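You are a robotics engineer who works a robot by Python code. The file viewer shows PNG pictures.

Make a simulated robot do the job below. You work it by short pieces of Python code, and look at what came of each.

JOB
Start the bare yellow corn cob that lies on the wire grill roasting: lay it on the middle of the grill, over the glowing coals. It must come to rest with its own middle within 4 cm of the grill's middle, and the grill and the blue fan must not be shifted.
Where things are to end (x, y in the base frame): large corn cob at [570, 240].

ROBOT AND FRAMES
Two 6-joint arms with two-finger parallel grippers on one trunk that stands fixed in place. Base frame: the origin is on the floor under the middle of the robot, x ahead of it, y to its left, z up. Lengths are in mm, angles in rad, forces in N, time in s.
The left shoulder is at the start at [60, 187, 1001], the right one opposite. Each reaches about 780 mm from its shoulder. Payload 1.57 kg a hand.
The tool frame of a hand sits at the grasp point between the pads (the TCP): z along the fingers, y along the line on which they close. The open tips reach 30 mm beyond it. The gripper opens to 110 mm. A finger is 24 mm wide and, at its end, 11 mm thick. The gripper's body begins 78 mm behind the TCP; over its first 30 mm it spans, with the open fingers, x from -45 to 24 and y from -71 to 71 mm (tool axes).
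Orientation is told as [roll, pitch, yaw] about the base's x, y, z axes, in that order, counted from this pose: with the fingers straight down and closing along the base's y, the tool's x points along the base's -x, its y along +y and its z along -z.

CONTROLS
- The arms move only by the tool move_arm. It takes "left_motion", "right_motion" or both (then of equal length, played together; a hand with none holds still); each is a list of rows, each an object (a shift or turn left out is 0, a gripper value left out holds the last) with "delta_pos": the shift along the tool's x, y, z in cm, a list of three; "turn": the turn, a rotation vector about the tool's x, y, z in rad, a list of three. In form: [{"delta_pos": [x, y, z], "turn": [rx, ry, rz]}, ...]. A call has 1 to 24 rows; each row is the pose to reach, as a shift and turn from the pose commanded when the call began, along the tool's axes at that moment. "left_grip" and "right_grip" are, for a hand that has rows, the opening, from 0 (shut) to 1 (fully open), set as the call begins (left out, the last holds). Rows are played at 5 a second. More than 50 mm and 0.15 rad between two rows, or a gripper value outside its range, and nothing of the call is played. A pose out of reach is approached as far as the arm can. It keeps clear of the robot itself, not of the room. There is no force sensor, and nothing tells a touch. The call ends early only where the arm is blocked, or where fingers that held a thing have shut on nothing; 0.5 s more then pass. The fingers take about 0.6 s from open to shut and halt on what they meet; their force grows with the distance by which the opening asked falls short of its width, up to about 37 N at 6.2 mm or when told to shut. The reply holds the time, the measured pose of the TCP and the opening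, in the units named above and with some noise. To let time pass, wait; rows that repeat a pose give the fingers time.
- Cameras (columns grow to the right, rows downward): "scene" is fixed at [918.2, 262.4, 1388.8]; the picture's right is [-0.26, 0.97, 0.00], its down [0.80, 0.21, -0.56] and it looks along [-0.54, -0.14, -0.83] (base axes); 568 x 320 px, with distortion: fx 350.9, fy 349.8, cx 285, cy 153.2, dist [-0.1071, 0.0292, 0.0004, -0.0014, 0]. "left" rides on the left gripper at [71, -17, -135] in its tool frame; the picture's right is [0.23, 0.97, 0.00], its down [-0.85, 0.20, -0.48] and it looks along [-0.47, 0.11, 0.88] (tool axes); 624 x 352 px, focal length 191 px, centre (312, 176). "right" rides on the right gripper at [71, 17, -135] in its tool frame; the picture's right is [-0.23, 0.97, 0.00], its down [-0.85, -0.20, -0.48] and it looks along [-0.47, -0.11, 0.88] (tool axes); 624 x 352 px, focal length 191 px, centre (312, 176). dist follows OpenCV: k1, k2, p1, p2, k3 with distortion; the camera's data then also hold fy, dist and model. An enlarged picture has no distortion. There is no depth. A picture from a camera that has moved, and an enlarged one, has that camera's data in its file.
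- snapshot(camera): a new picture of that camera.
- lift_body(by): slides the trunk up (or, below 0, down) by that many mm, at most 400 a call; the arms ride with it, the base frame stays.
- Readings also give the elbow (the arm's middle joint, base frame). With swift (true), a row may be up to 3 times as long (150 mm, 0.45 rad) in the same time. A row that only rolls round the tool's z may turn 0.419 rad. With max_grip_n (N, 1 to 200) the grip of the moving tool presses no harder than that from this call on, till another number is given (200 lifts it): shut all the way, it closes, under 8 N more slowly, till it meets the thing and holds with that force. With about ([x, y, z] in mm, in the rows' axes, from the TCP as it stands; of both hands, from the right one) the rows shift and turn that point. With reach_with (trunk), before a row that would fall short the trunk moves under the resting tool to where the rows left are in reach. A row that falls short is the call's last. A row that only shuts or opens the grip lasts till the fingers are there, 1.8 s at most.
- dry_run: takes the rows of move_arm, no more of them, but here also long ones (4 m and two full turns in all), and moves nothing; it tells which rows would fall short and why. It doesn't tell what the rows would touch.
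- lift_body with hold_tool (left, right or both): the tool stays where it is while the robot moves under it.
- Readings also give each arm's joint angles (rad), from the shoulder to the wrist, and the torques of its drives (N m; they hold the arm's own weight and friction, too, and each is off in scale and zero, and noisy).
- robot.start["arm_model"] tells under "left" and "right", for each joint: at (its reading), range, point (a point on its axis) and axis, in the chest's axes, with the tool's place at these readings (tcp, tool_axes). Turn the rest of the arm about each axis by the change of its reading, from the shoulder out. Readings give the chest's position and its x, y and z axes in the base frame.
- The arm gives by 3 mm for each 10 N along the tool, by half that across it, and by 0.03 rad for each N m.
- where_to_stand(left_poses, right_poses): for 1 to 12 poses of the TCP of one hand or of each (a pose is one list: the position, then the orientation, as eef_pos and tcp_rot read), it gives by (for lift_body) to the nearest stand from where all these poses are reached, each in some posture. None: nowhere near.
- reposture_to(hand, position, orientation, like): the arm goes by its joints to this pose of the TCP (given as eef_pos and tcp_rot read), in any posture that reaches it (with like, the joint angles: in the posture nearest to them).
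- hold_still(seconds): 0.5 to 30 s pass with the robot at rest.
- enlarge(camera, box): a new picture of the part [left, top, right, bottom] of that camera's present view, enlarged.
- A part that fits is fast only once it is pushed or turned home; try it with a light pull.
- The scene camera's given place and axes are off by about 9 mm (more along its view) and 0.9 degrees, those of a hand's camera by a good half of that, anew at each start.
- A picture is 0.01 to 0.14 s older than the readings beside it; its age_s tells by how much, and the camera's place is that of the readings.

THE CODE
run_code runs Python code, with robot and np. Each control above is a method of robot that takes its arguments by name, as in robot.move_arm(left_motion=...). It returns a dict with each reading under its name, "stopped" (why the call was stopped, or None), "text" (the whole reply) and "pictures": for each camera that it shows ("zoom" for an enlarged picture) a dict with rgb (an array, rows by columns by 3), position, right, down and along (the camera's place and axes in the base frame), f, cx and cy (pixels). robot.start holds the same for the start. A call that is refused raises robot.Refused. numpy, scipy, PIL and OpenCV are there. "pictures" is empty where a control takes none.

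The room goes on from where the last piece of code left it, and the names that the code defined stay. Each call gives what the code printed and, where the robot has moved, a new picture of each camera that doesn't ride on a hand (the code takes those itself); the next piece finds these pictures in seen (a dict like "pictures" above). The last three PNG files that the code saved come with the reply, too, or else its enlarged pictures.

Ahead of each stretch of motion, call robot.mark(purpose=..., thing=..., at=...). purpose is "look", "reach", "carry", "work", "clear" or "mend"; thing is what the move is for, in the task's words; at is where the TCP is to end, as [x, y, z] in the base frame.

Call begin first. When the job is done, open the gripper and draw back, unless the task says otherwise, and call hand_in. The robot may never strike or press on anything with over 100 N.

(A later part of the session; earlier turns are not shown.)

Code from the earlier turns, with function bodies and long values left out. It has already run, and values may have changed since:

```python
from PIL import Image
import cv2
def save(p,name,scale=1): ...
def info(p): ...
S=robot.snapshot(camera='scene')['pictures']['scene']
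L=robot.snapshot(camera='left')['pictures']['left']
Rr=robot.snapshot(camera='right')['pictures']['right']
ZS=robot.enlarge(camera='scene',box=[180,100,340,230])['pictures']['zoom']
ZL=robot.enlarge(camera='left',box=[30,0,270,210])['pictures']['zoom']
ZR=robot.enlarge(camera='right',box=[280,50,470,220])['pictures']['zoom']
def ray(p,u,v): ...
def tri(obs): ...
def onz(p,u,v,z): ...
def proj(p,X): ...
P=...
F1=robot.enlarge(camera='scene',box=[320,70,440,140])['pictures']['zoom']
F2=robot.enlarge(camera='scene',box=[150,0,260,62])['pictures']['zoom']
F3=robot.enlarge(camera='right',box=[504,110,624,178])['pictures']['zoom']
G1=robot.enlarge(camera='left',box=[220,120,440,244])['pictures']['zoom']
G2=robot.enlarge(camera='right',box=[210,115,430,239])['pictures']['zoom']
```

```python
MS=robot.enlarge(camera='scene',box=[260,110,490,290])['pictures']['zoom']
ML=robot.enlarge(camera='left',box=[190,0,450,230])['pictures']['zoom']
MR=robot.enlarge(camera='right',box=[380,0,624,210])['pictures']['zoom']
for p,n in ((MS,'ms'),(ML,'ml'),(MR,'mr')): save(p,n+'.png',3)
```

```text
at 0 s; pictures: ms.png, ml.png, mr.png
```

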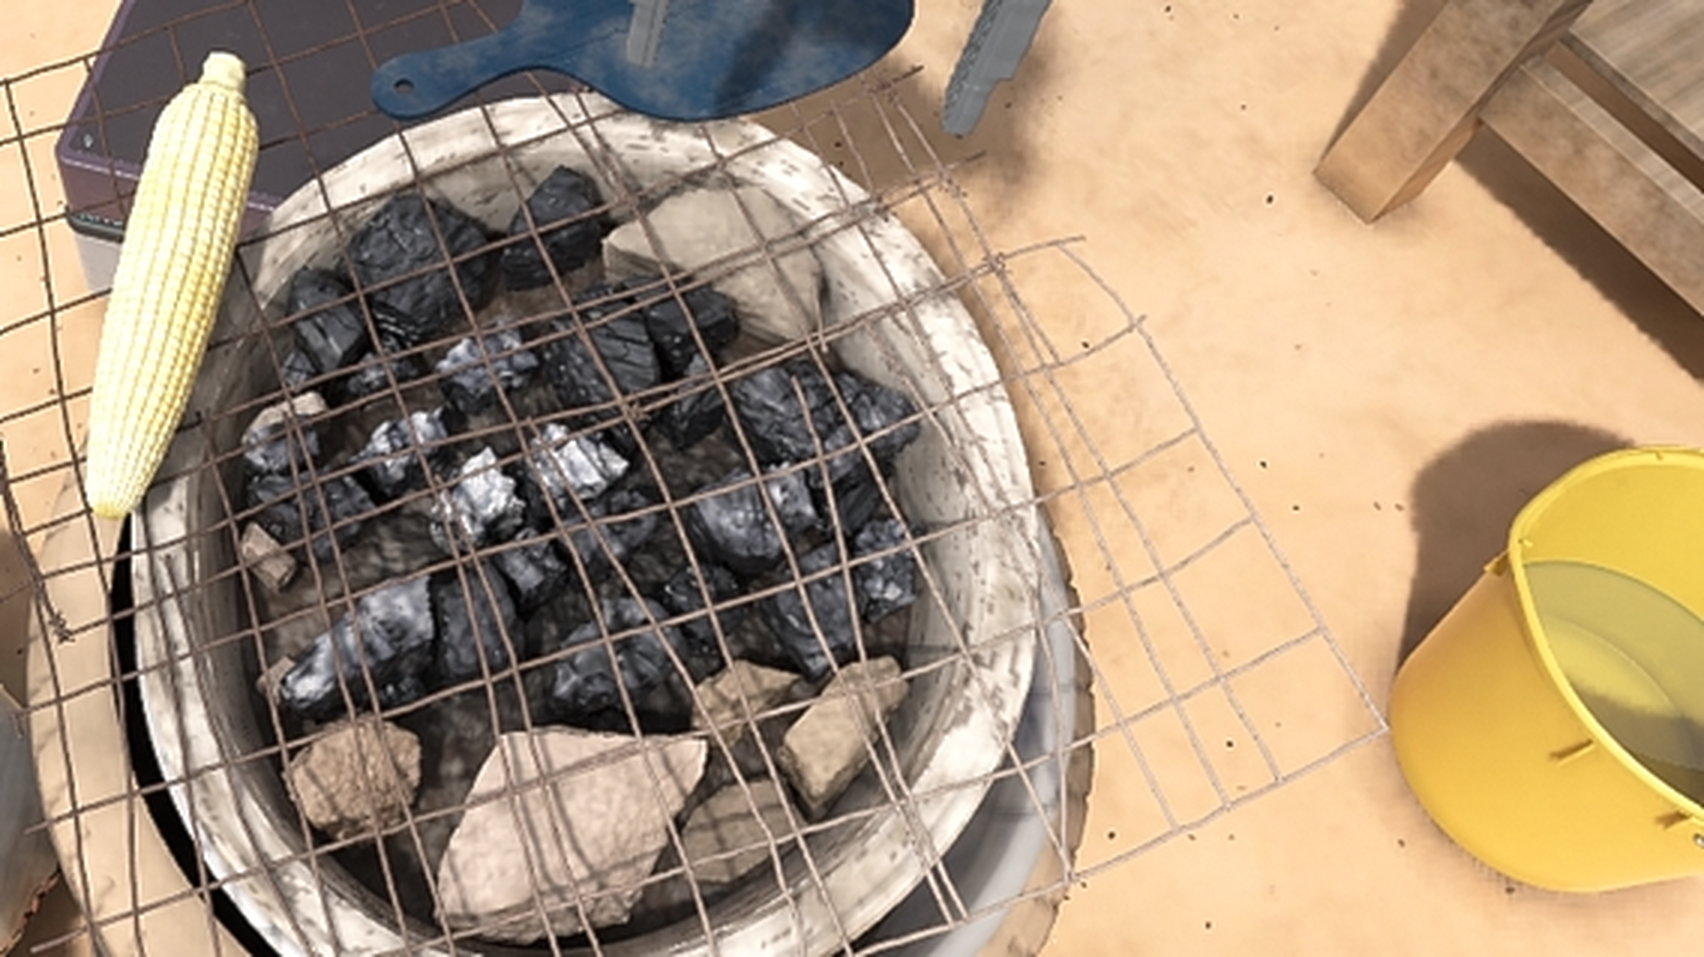

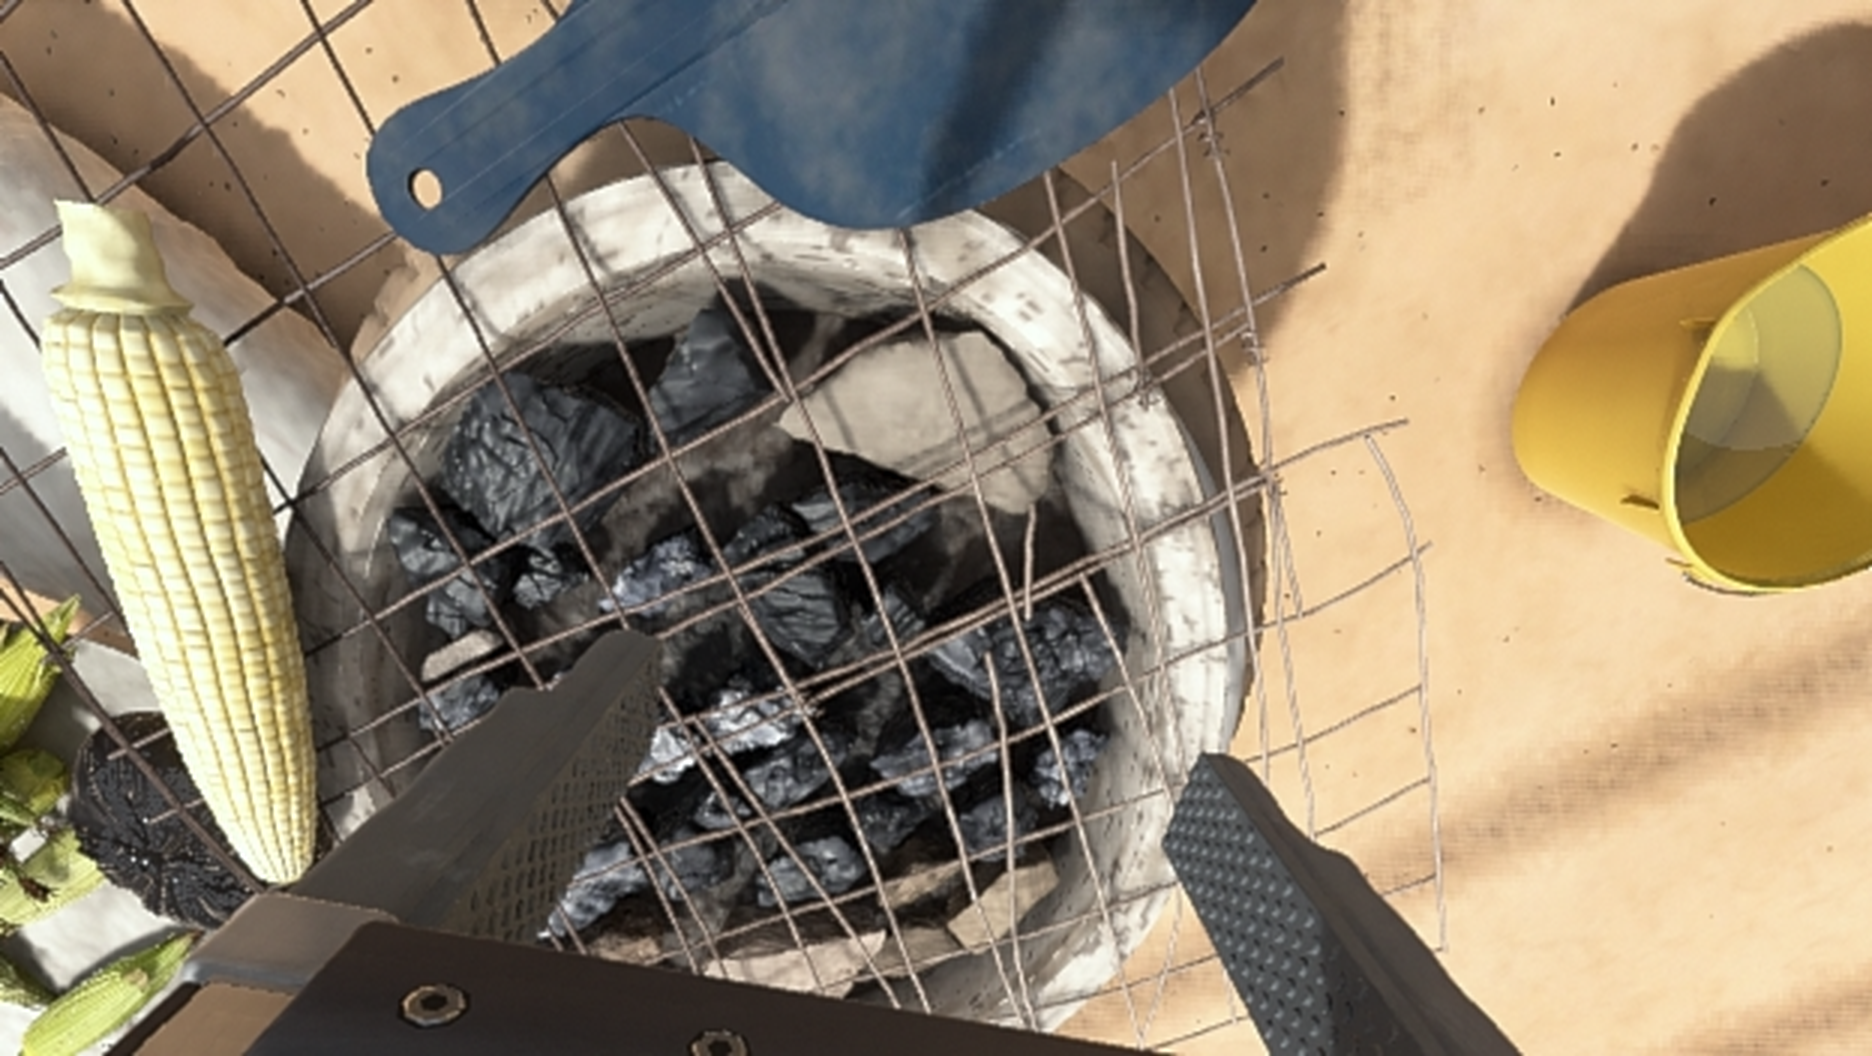

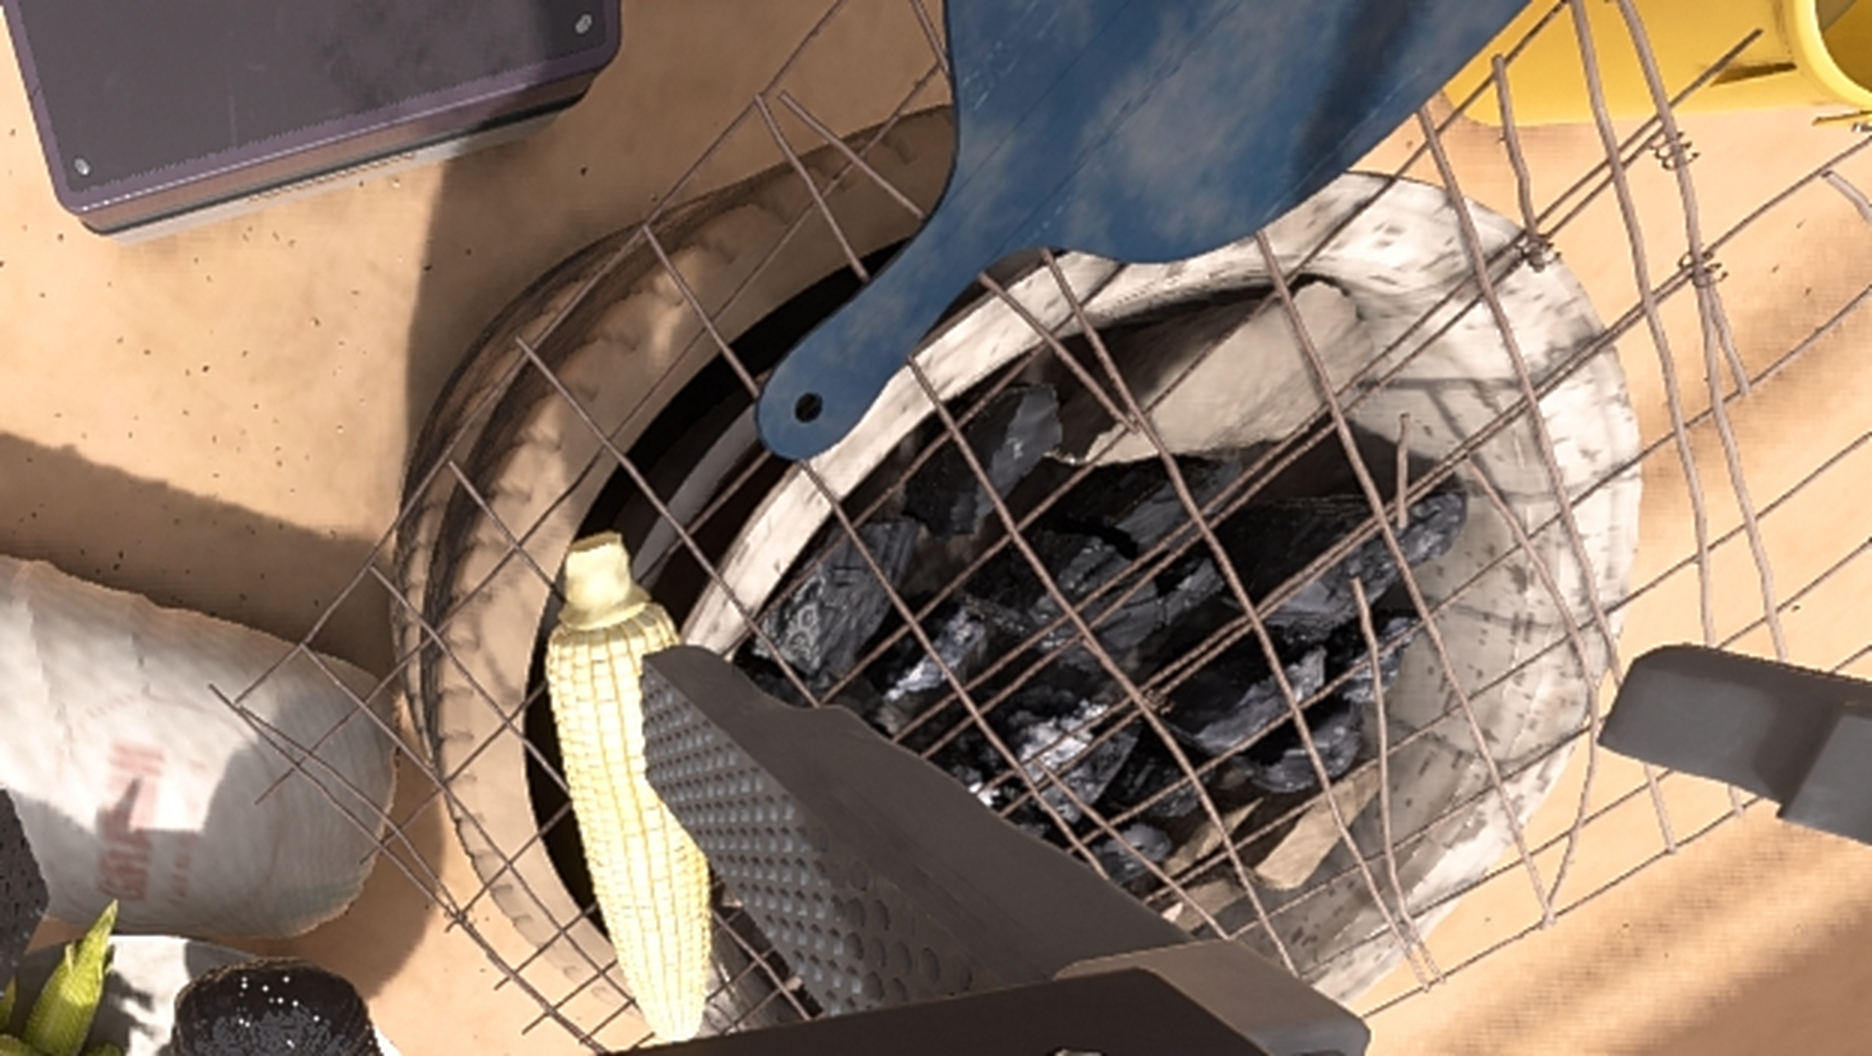

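```python
from scipy.optimize import least_squares
from scipy.spatial.transform import Rotation as Rot
R0=np.diag([-1.,1,-1])
def Rtool(rpy): return Rot.from_euler('xyz',rpy).as_matrix()@R0
st=robot.start
TL=(np.array(st['left_eef_pos']),Rtool(st['left_tcp_rot']));TR=(np.array(st['right_eef_pos']),Rtool(st['right_tcp_rot']))
for p in (S,ZS,MS,F1,F2): p['cam']=0
for p in (L,ZL,ML,G1): p['cam']=1
for p in (Rr,ZR,MR,G2,F3): p['cam']=2
def corr(p,x):
    c=x[6*p['cam']:6*p['cam']+6]
    M=np.array([p['right'],p['down'],p['along']]).T
    M2=M@Rot.from_rotvec(c[3:]).as_matrix()
    q=dict(p);q['position']=p['position']+M@c[:3];q['right'],q['down'],q['along']=M2.T
    return q
def o3(ps,*uv,s=3): return [(p,a[0]/s,a[1]/s) for p,a in zip(ps,uv) if a is not None]
Z=(ZS,ZL,ZR);M_=(MS,ML,MR)
pts={'hole':o3(Z,(1085,187),(1050,206),(1168,192)),
'cend':o3(Z,(394,173),(217,215),(431,537)),
'cj':o3(Z,(405,205),(272,268),(464,561)),
'we2':o3(Z,(345,306),(320,433),(488,680)),
'we3':o3(Z,(408,430),(494,585),(617,754)),
't1':o3(Z,(513,180),(364,217),(544,487)),
't2':o3(Z,(629,149),(468,148),(629,390)),
't3':o3(Z,(751,101),(577,45),(727,260)),
'knot':o3(Z,(478,552),(650,712),(735,820)),
'r2c1':o3(Z,(534,261),(474,355),(612,563)),
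'r2c2':o3(Z,(648,231),(574,297),(699,477)),
'r3c1':o3(Z,(560,386),(608,523),(717,661)),
'knot2':o3(Z,(1417,652),(1467,772),(1595,553)),
'r2c4':o3(Z,(901,155),(808,135),(922,238)),
'r3c4':o3(Z,(940,256),(920,317),(1016,349)),
'r4c4':o3(Z,(979,371),(1015,478),(1100,459)),
'e1':o3(M_,(985,156),(1325,266),(1761,32)),
'e2':o3(M_,(795,376),(989,654),(1356,579)),
'e3':o3(M_,(837,106),(1114,162),(1498,57)),
'k3':o3(M_,(996,264),(1272,484),(1702,268)),
'k4':o3(M_,(948,185),(1249,338),(1676,150)),
'e4':o3(M_,(824,351),(1028,617),(1402,527)),
'e5':o3(M_,(1059,245),(1369,436),(1828,175)),
'far1':o3((MS,G1,MR),(1070,880),(1232,920),(1548,925)),
'far2':o3((MS,G1,MR),(1177,831),(1405,877),(1672,851)),
'far3':o3((MS,G1),(1389,731),(1792,740)),
'screw':o3((ZS,MR),(631,264),(82,166)),
}
# finger tip inner corners: (hand, sx tool, sy tool, pic,u,v)
fo=[(TL,1,-1,G1,343/3,162/3),(TL,-1,-1,G1,331/3,345/3),(TL,1,1,G1,1343/3,373/3),(TL,-1,1,G1,1269/3,545/3),
(TR,1,-1,G2,364/3,357/3),(TR,-1,-1,G2,439/3,540/3),(TR,1,1,G2,1440/3,130/3),(TR,-1,1,G2,1448/3,340/3),
(TL,-1,-1,F1,205/2,476/2),(TL,-1,1,F1,709/2,585/2),
(TR,-1,-1,F2,342/2,440/2),(TR,1,-1,F2,388/2,375/2),(TR,-1,1,F2,830/2,538/2)]
names=list(pts)
def BA(pts,fo):
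    names=list(pts)
    X0=np.array([tri(pts[k])[0] for k in names])
    def res(x):
        r=[];X=x[21:].reshape(-1,3);cache={}
        def cc(p):
            if id(p) not in cache: cache[id(p)]=corr(p,x)
            return cache[id(p)]
        for k,Xk in zip(names,X):
            for p,u,v in pts[k]: r+=list((proj(cc(p),Xk)-[u,v])/0.7)
        for T,sx,sy,p,u,v in fo:
            Xk=T[0]+T[1]@np.array([sx*(12+x[18]),sy*(55+x[19]),30+x[20]])
            sig=0.6*p['f']/np.linalg.norm(Xk-p['position'])
            r+=list((proj(cc(p),Xk)-[u,v])/sig)
        sg=[6,6,10,.012,.012,.012]+[3.5,3.5,5,.007,.007,.007]*2+[1.5,1,2]
        r+=list(x[:21]/sg)
        return np.array(r)
    s=least_squares(res,np.r_[np.zeros(21),X0.ravel()],loss='soft_l1',x_scale='jac')
    cov=np.linalg.inv(s.jac.T@s.jac);sd=np.sqrt(np.diag(cov))
    np.set_printoptions(suppress=True,precision=3,linewidth=150)
    print(s.cost,s.x[:18].reshape(3,6),s.x[18:21])
    for i,k in enumerate(names): print(k,tri([(corr(p,s.x),u,v) for p,u,v in pts[k]]),sd[21+3*i:24+3*i].round(1))
    print(s.fun[-21-2*len(fo):-21].round(1))
    return s.x
xc=BA(pts,fo)
for k in('stem','tip'): print(k,tri([(corr(p,xc),u,v) for p,u,v in P[k]]))
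```

```text
39.10907334551597 [[-5.112  6.039  3.876 -0.022 -0.004 -0.009]
 [-5.357 -1.383 -2.646  0.001 -0.004  0.01 ]
 [-3.988  3.008  7.402 -0.012 -0.002 -0.013]] [-0.602  0.932 -0.599]
hole (array([393.4, 131. , 667.4]), [0.5, 0.5, 0.1]) [1.2 0.7 2.3]
cend (array([ 448.9, -108.6,  662. ]), [0.3, 0.2, 0.3]) [1.4 0.9 2.4]
cj (array([460.1, -99.9, 660.6]), [0.3, 0.1, 0.2]) [1.4 0.9 2.4]
we2 (array([ 506.1, -102.5,  661. ]), [0.2, 0.5, 0.6]) [1.5 0.8 2.4]
we3 (array([546.3, -62.3, 660.6]), [0.4, 0.6, 0.6]) [1.5 0.8 2.5]
t1 (array([440.2, -66.9, 661.9]), [0.1, 0.4, 0.3]) [1.4 0.8 2.3]
t2 (array([415.7, -32.9, 660.9]), [0.4, 0.1, 0.5]) [1.4 0.8 2.3]
t3 (array([384.1,   3.1, 661.7]), [0.6, 0.6, 0.4]) [1.3 0.7 2.3]
knot (array([584.1, -22.1, 660.1]), [0.5, 0.6, 0.6]) [1.4 0.8 2.6]
r2c1 (array([471.4, -48.3, 660.6]), [1.3, 0.5, 1.4]) [1.4 1.4 2.6]
r2c2 (array([448.3, -14.5, 660.1]), [1.1, 0.4, 1.3]) [1.4 1.2 2.6]
r3c1 (array([516.3, -19.8, 660.2]), [0.2, 0.2, 0.2]) [1.4 0.7 2.4]
knot2 (array([539.8, 277.6, 663.6]), [0.3, 1.2, 1.1]) [1.3 0.7 2.5]
r2c4 (array([391.3,  61.8, 660.2]), [0.2, 0.2, 0.0]) [1.3 0.7 2.3]
r3c4 (array([430.6,  88.5, 660.4]), [0.1, 0.5, 0.5]) [1.3 0.6 2.3]
r4c4 (array([472. , 114.6, 659.7]), [0.4, 0.5, 0.7]) [1.3 0.6 2.4]
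e1 (array([350.6, 420.5, 659. ]), [1.0, 0.4, 0.7]) [1.2 1.3 2.9]
e2 (array([503.4, 345.5, 663.2]), [0.3, 0.3, 0.4]) [1.2 0.9 2.5]
e3 (array([339.2, 343.8, 658.5]), [1.2, 1.6, 0.6]) [1.3 1.4 2.9]
k3 (array([417.1, 429.9, 662.3]), [0.5, 1.4, 1.0]) [1.4 1.2 2.7]
k4 (array([377. , 403. , 663.9]), [0.7, 1.1, 0.8]) [1.4 1.2 2.7]
e4 (array([486. , 356.8, 662.5]), [0.1, 0.2, 0.2]) [1.2 0.9 2.5]
e5 (array([396. , 458.7, 660.6]), [0.4, 0.5, 0.3]) [1.3 1.3 2.7]
far1 (array([695.3, 481.1, 661.6]), [0.1, 1.9, 1.9]) [1.5 1.1 3. ]
far2 (array([665.5, 520.4, 663. ]), [0.1, 0.7, 0.6]) [1.4 1.2 2.7]
far3 (array([600.9, 602.9, 661.8]), [0.4, 0.4]) [1.4 1.5 2.7]
screw (array([ 194.7, -172.7,  239.8]), [0.5, 0.5]) [4.6 2.7 8.4]
[ 0.3  0.3 -0.9  2.2 -0.2 -0.5  0.3 -1.  -0.  -0.1 -0.3 -0.3 -0.5  0.4 -0.   0.5 -0.4  0.3  0.5 -0.1  0.9  0.5  0.  -0.2  0.1 -0.5]
stem (array([420.3,  47.2, 691.5]), [1.3, 1.6, 0.5])
tip (array([659.9,  71.1, 686.3]), [0.7, 1.5, 1.9])
at 0 s; pictures: none, as the robot has not moved
```

```python
cS,cL,cR=[corr(p,xc) for p in Z]
edges={0:[(729,240),(700,345),(680,425),(657,520),(640,620),(630,710),(632,770),(876,270),(862,350),(838,440),(812,530),(775,635),(745,712),(712,772)],
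1:[(630,380),(655,490),(690,600),(732,710),(780,830),(820,910),(845,400),(868,500),(895,600),(917,720),(930,830),(931,900)],
2:[(846,510),(860,610),(885,710),(910,790),(935,880),(1047,780),(1048,880)]}
a0=np.array([420.3,47.2,691.5]);b0=np.array([659.9,71.1,686.3])
def sd_(a,b):
    u=(b-a)/np.linalg.norm(b-a);out=[]
    for i,c in enumerate((cS,cL,cR)):
        for e in edges[i]:
            o,d=ray(c,e[0]/3,e[1]/3);n=np.cross(u,d);n/=np.linalg.norm(n)
            t=np.linalg.lstsq(np.c_[u,-d],o-a,rcond=None)[0][0]
            out.append((i,t,(o-a)@n))
    return np.array(out)
def rs(x):
    o=sd_(a0+[0,x[0],x[1]],b0+[0,x[2],x[3]]);t=(o[:,1]-120)/100
    return abs(o[:,2])-np.polyval(x[4:],t)
s=least_squares(rs,np.r_[0,0,0,0,0,0,0,0,28.])
print(s.x,s.fun.std())
A=a0+[0,*s.x[:2]];B=b0+[0,*s.x[2:4]];print(A,B)
tt=np.arange(25,241,10);rr=np.polyval(s.x[4:],(tt-120)/100);print(np.c_[tt,rr].T.round(1))
print('com',(tt*rr**2).sum()/(rr**2).sum())
cM=corr(MS,xc)
im=cv2.resize(MS['rgb'],None,fx=3,fy=3,interpolation=cv2.INTER_CUBIC)
cv2.polylines(im,[np.int32([proj(cM,[570+40*np.cos(a),240+40*np.sin(a),662])*3 for a in np.linspace(0,6.28,40)])],True,(255,0,0),2)
u=(B-A)/np.linalg.norm(B-A)
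cv2.polylines(im,[np.int32([proj(cM,np.array([570,240,662])+k*u*[1,1,0])*3 for k in (-120,120)])],False,(0,255,0),2)
Image.fromarray(im).save('t.png')
```

```text
[-0.678 -4.498  0.738 -0.657 -4.984  0.655 -1.915 -3.882 24.901] 0.5112393139174803
[420.3    46.522 687.002] [659.9    71.838 685.643]
[[ 25.   35.   45.   55.   65.   75.   85.   95.  105.  115.  125.  135.  145.  155.  165.  175.  185.  195.  205.  215.  225.  235. ]
 [ 22.2  23.8  24.9  25.5  25.9  26.   25.9  25.7  25.4  25.1  24.7  24.3  23.8  23.3  22.6  21.8  20.9  19.6  18.   16.   13.4  10.2]]
com 113.77318749004984
at 0 s; pictures: t.png
```

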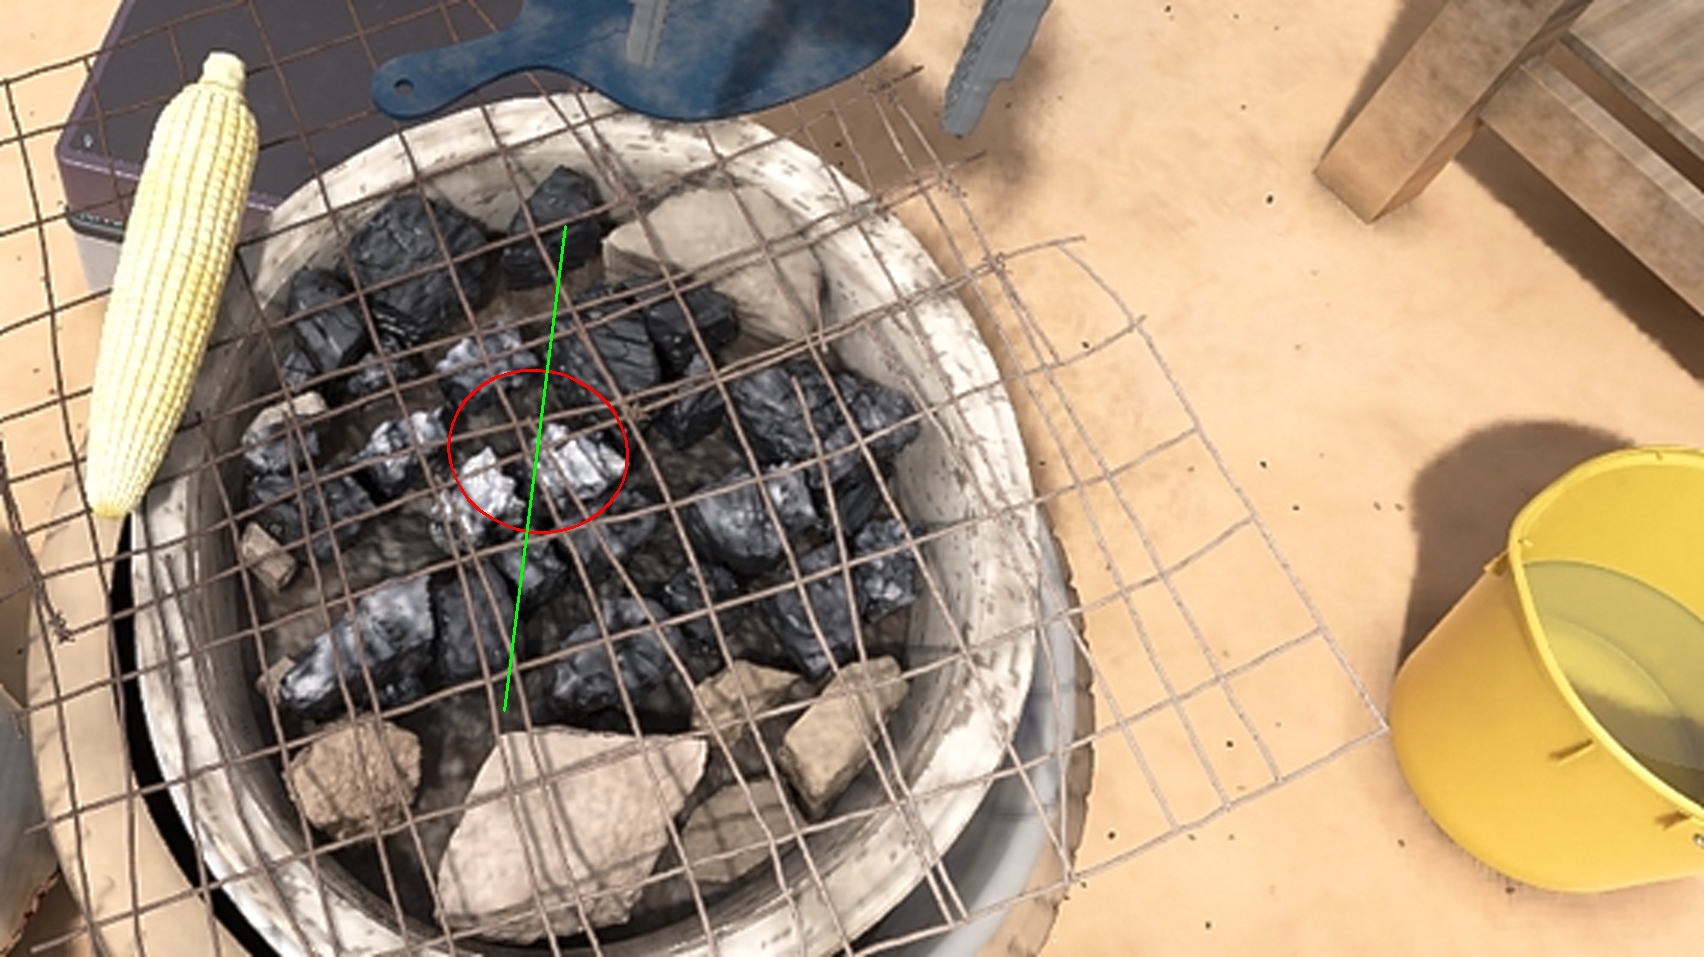

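```python
import json
print(st['arm_model']['left'])
yaw=np.arctan2(u[1],u[0]);print(yaw)
def rows(cur,poses):
    p0,Rm=cur
    return [{'delta_pos':[float(v) for v in Rm.T@(np.array(p)-p0)/10],'turn':[float(v) for v in Rot.from_matrix(Rm.T@Rtool(r)).as_rotvec()]} for p,r in poses]
G=A+u*115;print(G)
ps=[([G[0],G[1],770],[0,0,yaw]),([G[0],G[1],701],[0,0,yaw]),([G[0],G[1],750],[0,0,yaw]),([565,239.5,750],[0,0,yaw]),([565,239.5,702],[0,0,yaw])]
print(robot.dry_run(left_motion=rows(TL,ps))['text'])
```

```text
{'at': [0.28257, 0.63146, 0.0, 1.48318, -0.0007, 1.02503, -0.28205], 'range': [[-2.25147, 2.25147], [-0.31416, 2.70526], [0.0, 0.0], [0.03491, 2.56563], [-2.86234, 2.86234], [-0.95993, 2.00713], [-3.00197, 3.00197]], 'point': [[58.7, 186.7, -99.5], [58.6, 186.7, 0.5], [107.1, 200.7, 69.8], [246.1, 241.0, 211.7], [328.8, 265.1, 198.8], [469.4, 305.9, 110.7], [469.6, 306.0, 40.7]], 'axis': [[-0.0014, -0.0007, 1.0], [-0.2788, 0.9603, 0.0003], [0.0, 0.0, 0.0], [-0.2788, 0.9603, 0.0003], [-0.8226, -0.239, 0.516], [-0.2785, 0.9604, 0.0009], [-0.0031, -0.0018, 1.0]], 'slides': [False, False, False, False, False, False, False], 'tcp': [470.2, 306.3, -132.3], 'tool_axes': [[-1.0, -0.0001, -0.0031], [-0.0001, 1.0, 0.0018], [0.0031, 0.0018, -1.0]]}
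0.10526823322741818
[534.662  58.605 686.353]
every row is in reach
at 0 s; pictures: scene
```

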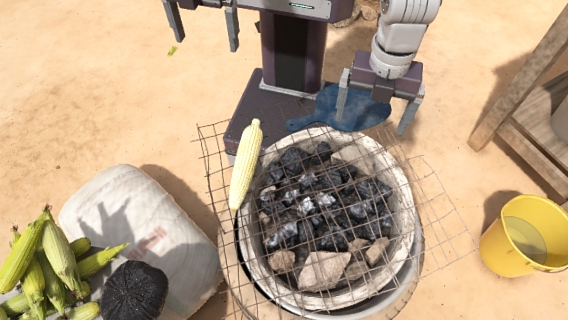

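```python
def ease(n): 
    t=np.arange(1,n+1)/n; return 3*t**2-2*t**3
def bez(c,t):
    c=[np.array(p,float) for p in c]
    while len(c)>1: c=[a+(b-a)*t for a,b in zip(c,c[1:])]
    return c[0]
def path(c,n):
    T=np.linspace(0,1,200);Q=np.array([bez(c,t) for t in T]);s=np.r_[0,np.cumsum(np.linalg.norm(np.diff(Q,axis=0),axis=1))]
    return [bez(c,np.interp(e*s[-1],s,T)) for e in ease(n)]
H=np.array([G[0],G[1],765.])
pp=path([TL[0],[G[0],G[1]+10,835],H],10)
poses=[(p,[0,0,yaw*e]) for p,e in zip(pp,ease(10))]
robot.mark(purpose='reach',thing='bare yellow corn cob',at=[float(G[0]),float(G[1]),701.])
r=robot.move_arm(left_motion=rows(TL,poses),left_grip=0.8)
print(r['text'])
cur=(H,Rtool([0,0,yaw]))
H1=robot.enlarge(camera='left',box=[180,20,470,260])['pictures']['zoom'];H1['cam']=1
def overlay(p,A,B,name,sc=3):
    c=corr(p,xc);im=cv2.resize(p['rgb'],None,fx=sc,fy=sc,interpolation=cv2.INTER_CUBIC)
    uu=(B-A)/np.linalg.norm(B-A)
    n=np.cross(uu,A-c['position']);n/=np.linalg.norm(n)
    for sg in(-1,0,1):
        for t,r_ in zip(tt,rr):
            cv2.circle(im,tuple(int(v) for v in proj(c,A+uu*t+sg*n*r_)*sc),2,(255,0,0),-1)
    for X in (A,B): cv2.circle(im,tuple(int(v) for v in proj(c,X)*sc),4,(0,0,255),-1)
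    for k in pts:
        X=tri([(corr(q,xc),a,b) for q,a,b in pts[k]])[0]
        if (X-c['position'])@c['along']>30: cv2.circle(im,tuple(int(v) for v in proj(c,X)*sc),4,(0,255,0),1)
    Image.fromarray(im).save(name)
overlay(H1,A,B,'h1.png')
```

```text
clock: 3.0
left_eef_pos: [533.7, 55.7, 765.4]
left_tcp_rot: [0.0, -0.001, 0.101]
left_opening: 88.0
left_joint angles: [-0.271, 1.026, 0.0, 1.129, -0.002, 0.986, 0.372]
left_joint torques: [-0.29, -14.91, 0.15, -4.0, 0.01, 0.0, -0.07]
left_elbow: [312.3, 118.7, 1121.4]
right_eef_pos: [403.6, -52.4, 928.2]
right_tcp_rot: [-0.001, 0.002, 0.0]
right_opening: 110.0
right_joint angles: [-0.379, 0.351, 0.0, 1.695, 0.0, 1.096, 0.379]
right_joint torques: [-1.18, -10.29, 0.57, -5.52, 0.18, 0.0, -0.31]
right_elbow: [179.9, -138.0, 1255.9]
left joints allow a turn about the tool's z of: [3.316, -2.618]
trunk travel left (down, up): [-529.0, 461.0]
chest position: [1.5, -0.2, 1001.1]
chest axes: [[1.0, 0.0, -0.0017], [0.0, 1.0, 0.0], [0.0017, 0.0, 1.0]]
at 3 s; pictures: scene, h1.png
```

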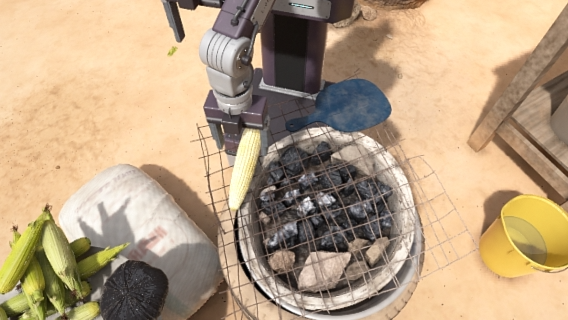

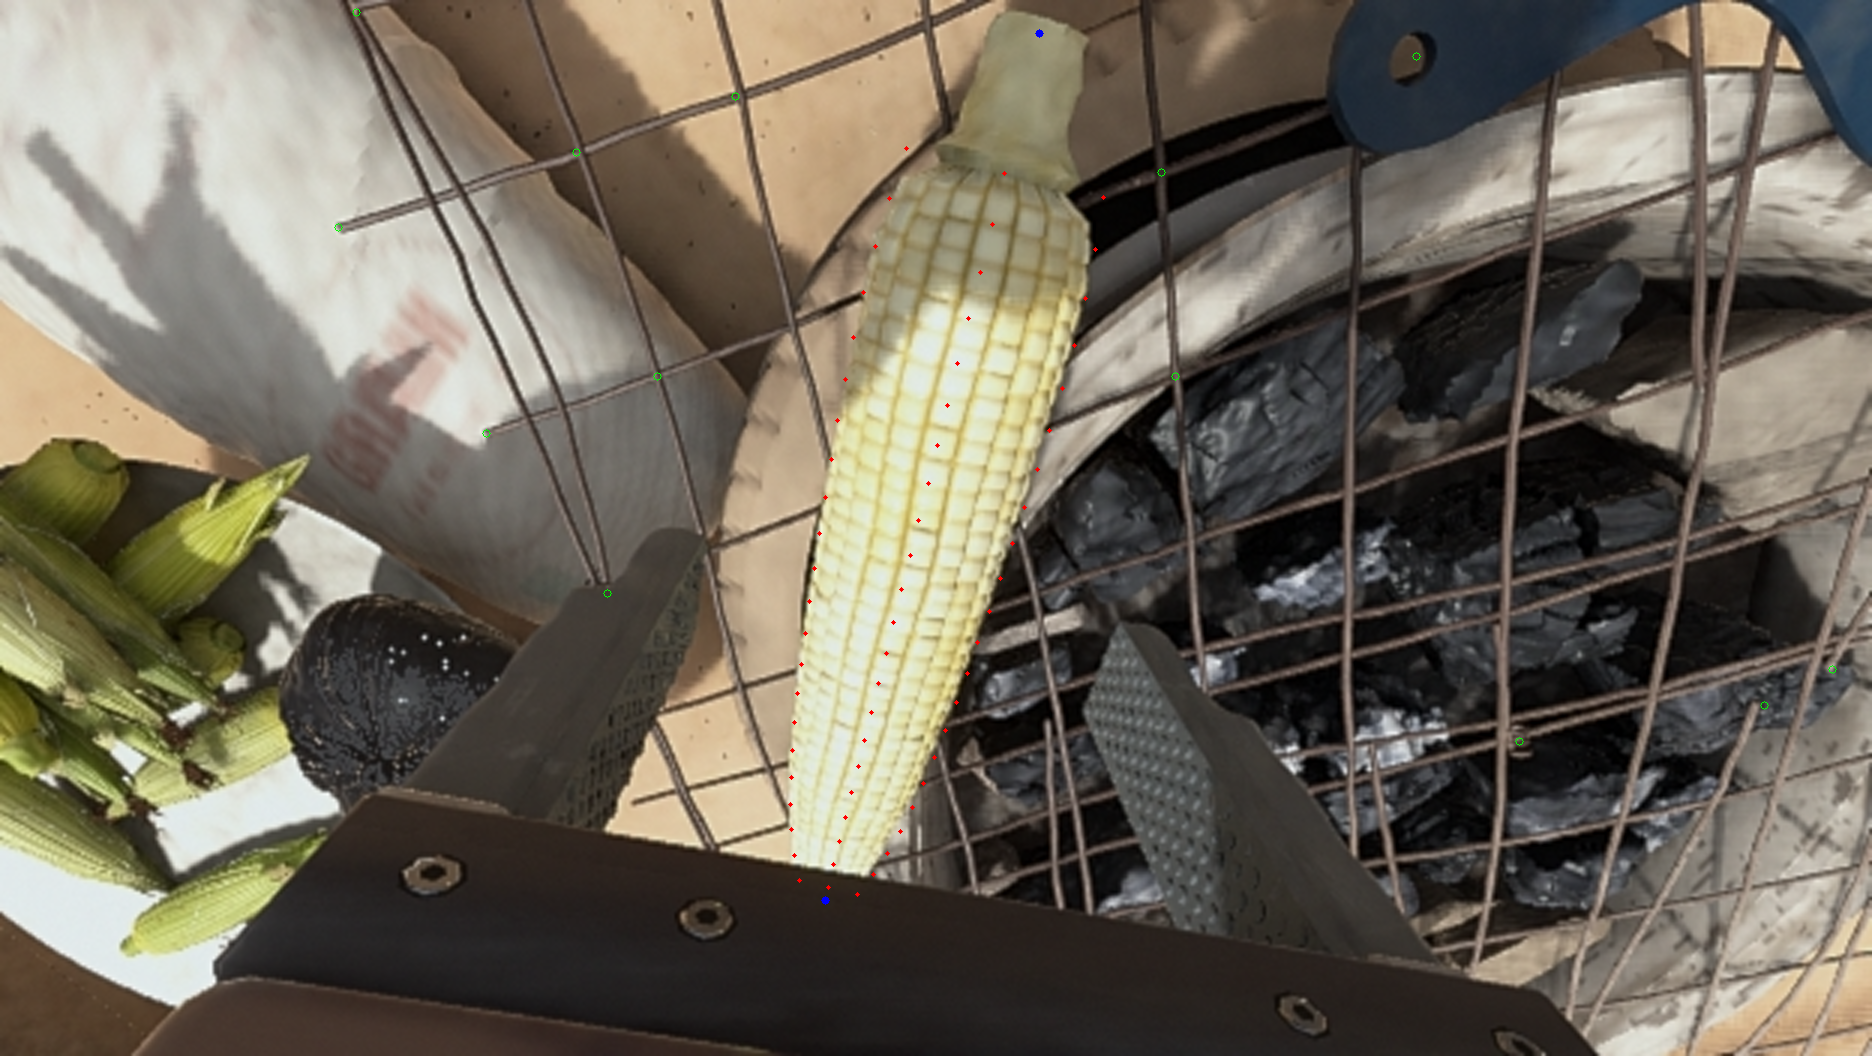

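```python
def now(r): return (np.array(r['left_eef_pos']),Rtool(r['left_tcp_rot']))
cur=now(r)
Gp=np.array([G[0],G[1]-0.5,701.])
poses=[(cur[0]+(Gp-cur[0])*e,[0,0,yaw]) for e in ease(5)]
r=robot.move_arm(left_motion=rows(cur,poses))
print(r['left_eef_pos'],r['left_tcp_rot'],r['stopped'],r['left_joint torques'])
if r['stopped'] is None and np.linalg.norm(np.array(r['left_eef_pos'])-Gp)<5:
    r=robot.move_arm(left_motion=[{'delta_pos':[0,0,0]}],left_grip=0.0,max_grip_n=22)
    print(r['text'])
rg=r
H2=robot.enlarge(camera='left',box=[160,0,490,260])['pictures']['zoom'];H2['cam']=1
overlay(H2,A,B,'h2.png',2)
```

```text
[534.9, 61.2, 702.1] [0.0, 0.005, 0.109] None [-0.26, -15.01, 0.1, -3.78, -0.03, -0.03, -0.09]
clock: 6.3
left_eef_pos: [535.0, 61.1, 702.4]
left_tcp_rot: [0.0, 0.003, 0.109]
left_opening: 46.0
left_joint angles: [-0.262, 1.169, 0.0, 1.096, -0.002, 0.876, 0.372]
left_joint torques: [-1.13, -15.47, 0.13, -3.38, 0.02, 0.0, 0.01]
left_elbow: [328.2, 114.6, 1080.9]
right_eef_pos: [403.7, -52.3, 928.2]
right_tcp_rot: [-0.001, 0.002, 0.0]
right_opening: 110.0
right_joint angles: [-0.379, 0.351, 0.0, 1.695, 0.0, 1.096, 0.379]
right_joint torques: [-1.31, -10.37, 0.44, -5.28, 0.19, -0.01, -0.31]
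right_elbow: [179.9, -138.0, 1255.9]
left joints allow a turn about the tool's z of: [3.316, -2.618]
trunk travel left (down, up): [-529.0, 461.0]
chest position: [1.5, -0.1, 1001.1]
chest axes: [[1.0, 0.0, -0.0017], [0.0, 1.0, -0.0001], [0.0017, 0.0001, 1.0]]
at 6 s; pictures: scene, h2.png
```

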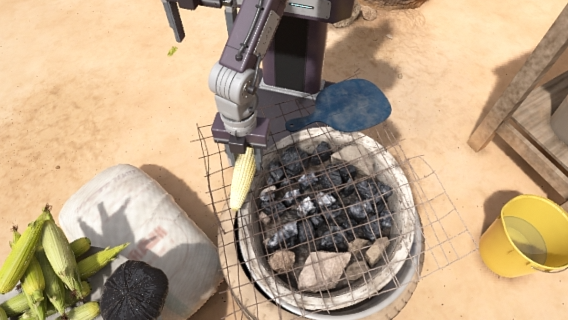

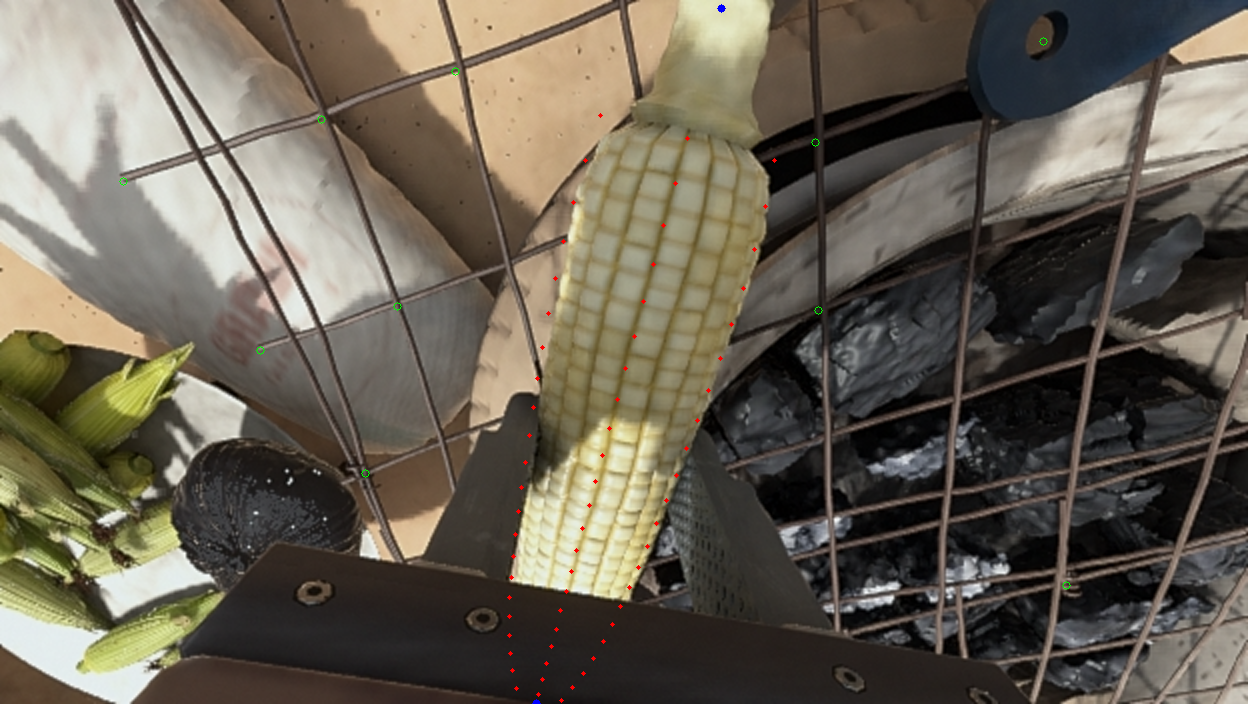

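```python
for o in ([(H1,1374/3,745/3),(ZS,1265/3,665/3),(G1,402/3,308/3)],[(H1,1047/3,720/3),(ZS,917/3,657/3)],[(H1,1497/3,627/3),(H2,1062/2,502/2),(G1,489/3,103/3)]):
    print(tri([(corr(p,xc),a,b) for p,a,b in o]))
cmd=(H+(Gp-cur[0]),Rtool([0,0.001,0.109]))
D=np.array([565.,239.4,718.])
pp=path([cmd[0],cmd[0]+[0,0,75],D+[0,0,55],D],13)
robot.mark(purpose='carry',thing='bare yellow corn cob',at=[565.,239.4,703.])
r=robot.move_arm(left_motion=rows(cmd,[(p,[0,0.001,0.109]) for p in pp]))
cmd=(D,cmd[1])
print(r['text'])
H3=robot.enlarge(camera='left',box=[160,0,490,260])['pictures']['zoom'];H3['cam']=1
sh=np.array(r['left_eef_pos'])-rg['left_eef_pos']
overlay(H3,A+sh,B+sh,'h3.png',2)
M2=robot.enlarge(camera='scene',box=[260,110,490,290])['pictures']['zoom'];M2['cam']=0
overlay(M2,A+sh,B+sh,'m2.png',3)
```

```text
(array([556.6, 232.6, 663.2]), [0.1, 0.1, 0.1])
(array([582.6, 125.5, 661. ]), [0.8, 0.8])
(array([506.6, 245.3, 661.9]), [0.8, 0.6, 0.2])
clock: 10.0
left_eef_pos: [563.7, 238.8, 718.8]
left_tcp_rot: [0.0, 0.003, 0.109]
left_opening: 45.9
left_joint angles: [0.099, 1.194, 0.0, 0.96, -0.002, 0.988, 0.01]
left_joint torques: [-0.86, -16.32, 0.4, -5.29, 0.01, 0.15, 0.01]
left_elbow: [334.2, 213.6, 1075.5]
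right_eef_pos: [403.8, -51.7, 928.2]
right_tcp_rot: [-0.003, 0.002, 0.0]
right_opening: 110.0
right_joint angles: [-0.379, 0.349, 0.0, 1.696, 0.0, 1.096, 0.379]
right_joint torques: [-1.04, -10.45, 0.69, -5.21, 0.18, 0.0, -0.29]
right_elbow: [180.7, -139.1, 1255.9]
left joints allow a turn about the tool's z of: [2.967, -2.967]
trunk travel left (down, up): [-529.0, 461.0]
chest position: [1.5, 0.6, 1000.7]
chest axes: [[1.0, 0.0, -0.0022], [0.0, 1.0, -0.0007], [0.0022, 0.0007, 1.0]]
at 10 s; pictures: scene, h3.png, m2.png
```

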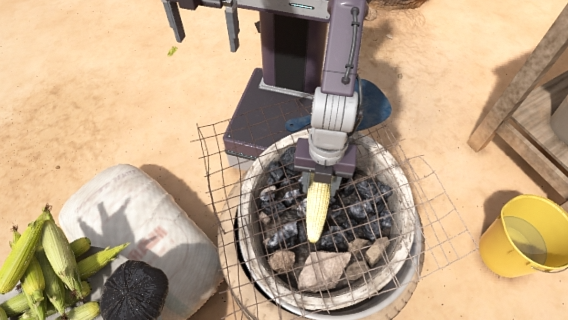

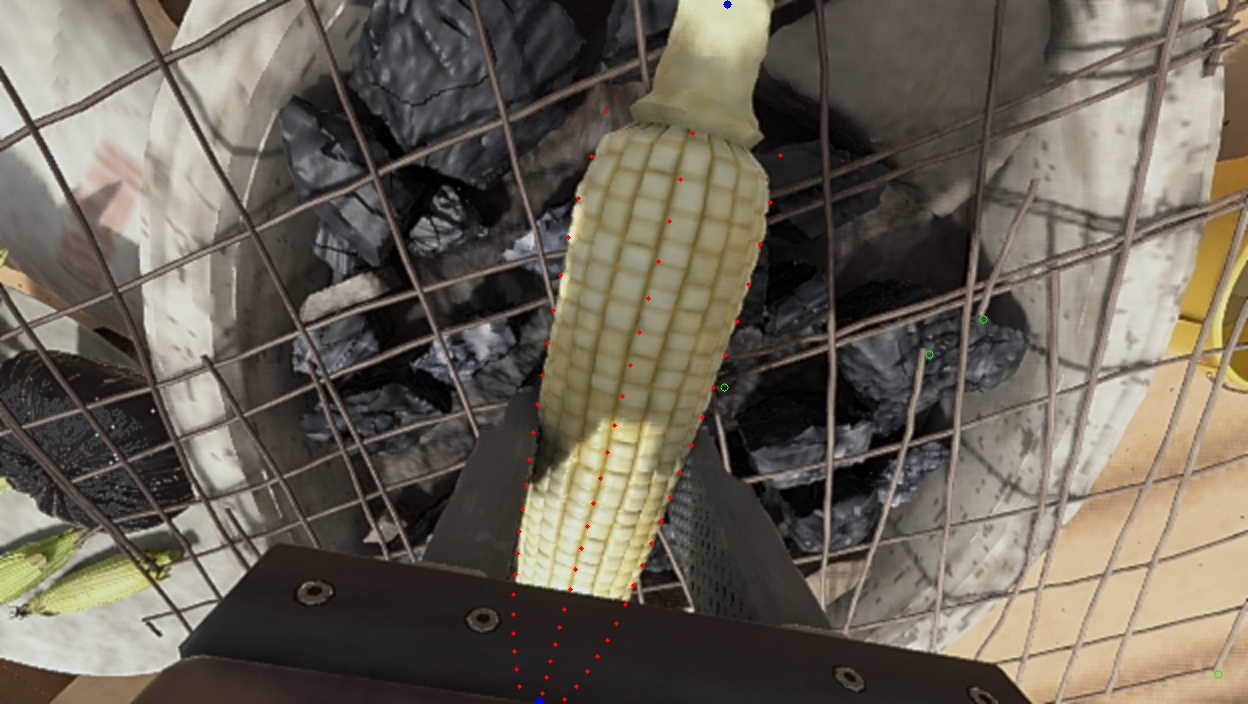

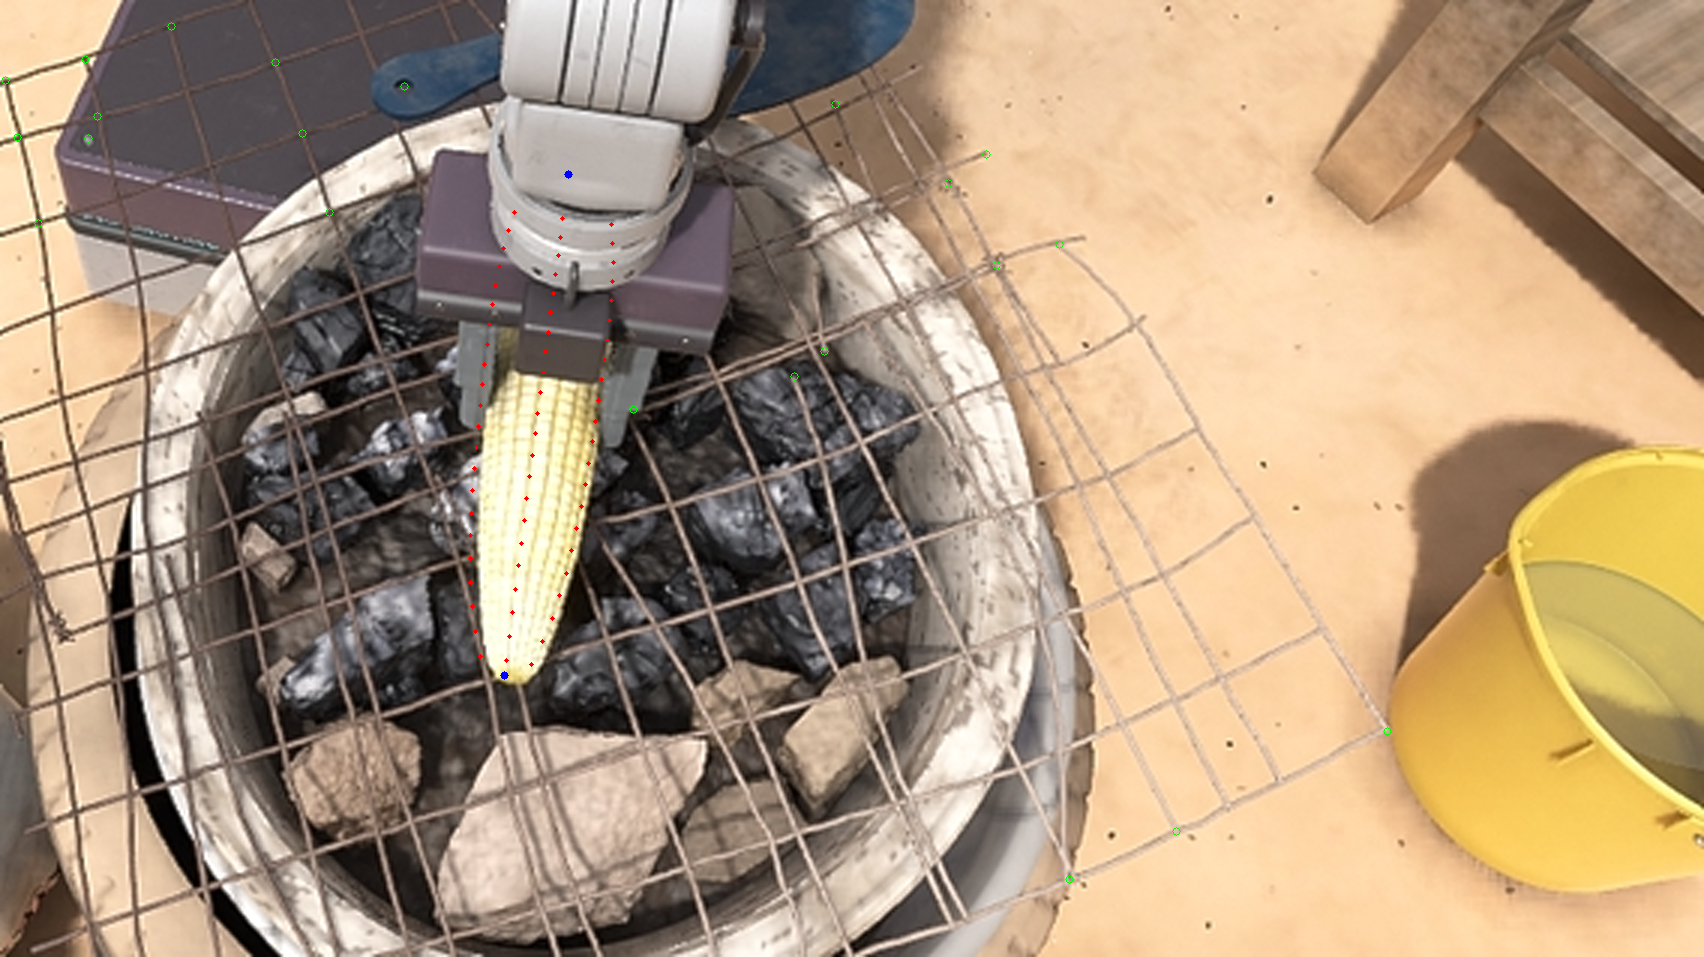

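```python
E=np.array([565.,239.4,702.])
r=robot.move_arm(left_motion=rows(cmd,[(cmd[0]+(E-cmd[0])*e,[0,0.001,0.109]) for e in (0.35,0.7,0.9,1)]))
cmd=(E,cmd[1])
print(r['left_eef_pos'],r['left_tcp_rot'],r['stopped'],r['left_joint torques'])
robot.mark(purpose='clear',thing='bare yellow corn cob',at=[480.,275.,870.])
r=robot.move_arm(left_motion=[{'delta_pos':[0,0,0]}],left_grip=0.7)
print(r['text'])
H4=robot.enlarge(camera='left',box=[160,0,490,260])['pictures']['zoom'];H4['cam']=1
sh=np.array(r['left_eef_pos'])-rg['left_eef_pos']
overlay(H4,A+sh,B+sh,'h4.png',2)
M3=robot.enlarge(camera='scene',box=[260,110,490,290])['pictures']['zoom'];M3['cam']=0
overlay(M3,A+sh,B+sh,'m3.png',2)
```

```text
[563.9, 238.0, 703.3] [0.001, -0.003, 0.109] None [-0.78, -14.39, 0.08, -2.88, -0.02, 0.26, -0.01]
clock: 11.8
left_eef_pos: [562.6, 239.0, 700.9]
left_tcp_rot: [0.001, -0.003, 0.11]
left_opening: 77.0
left_joint angles: [0.099, 1.223, 0.0, 0.972, -0.002, 0.942, 0.01]
left_joint torques: [-0.45, -15.43, -0.21, -4.1, -0.01, 0.09, -0.04]
left_elbow: [334.8, 215.5, 1065.3]
right_eef_pos: [403.7, -51.9, 928.1]
right_tcp_rot: [-0.003, 0.002, 0.0]
right_opening: 110.0
right_joint angles: [-0.379, 0.349, 0.0, 1.696, 0.0, 1.096, 0.379]
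right_joint torques: [-1.39, -10.81, 0.75, -4.94, 0.18, -0.05, -0.29]
right_elbow: [181.2, -142.6, 1257.5]
left joints allow a turn about the tool's z of: [2.967, -2.967]
trunk travel left (down, up): [-529.0, 461.0]
chest position: [1.2, 0.4, 1000.7]
chest axes: [[1.0, 0.0, -0.0018], [0.0, 1.0, -0.0005], [0.0018, 0.0005, 1.0]]
at 12 s; pictures: scene, h4.png, m3.png
```

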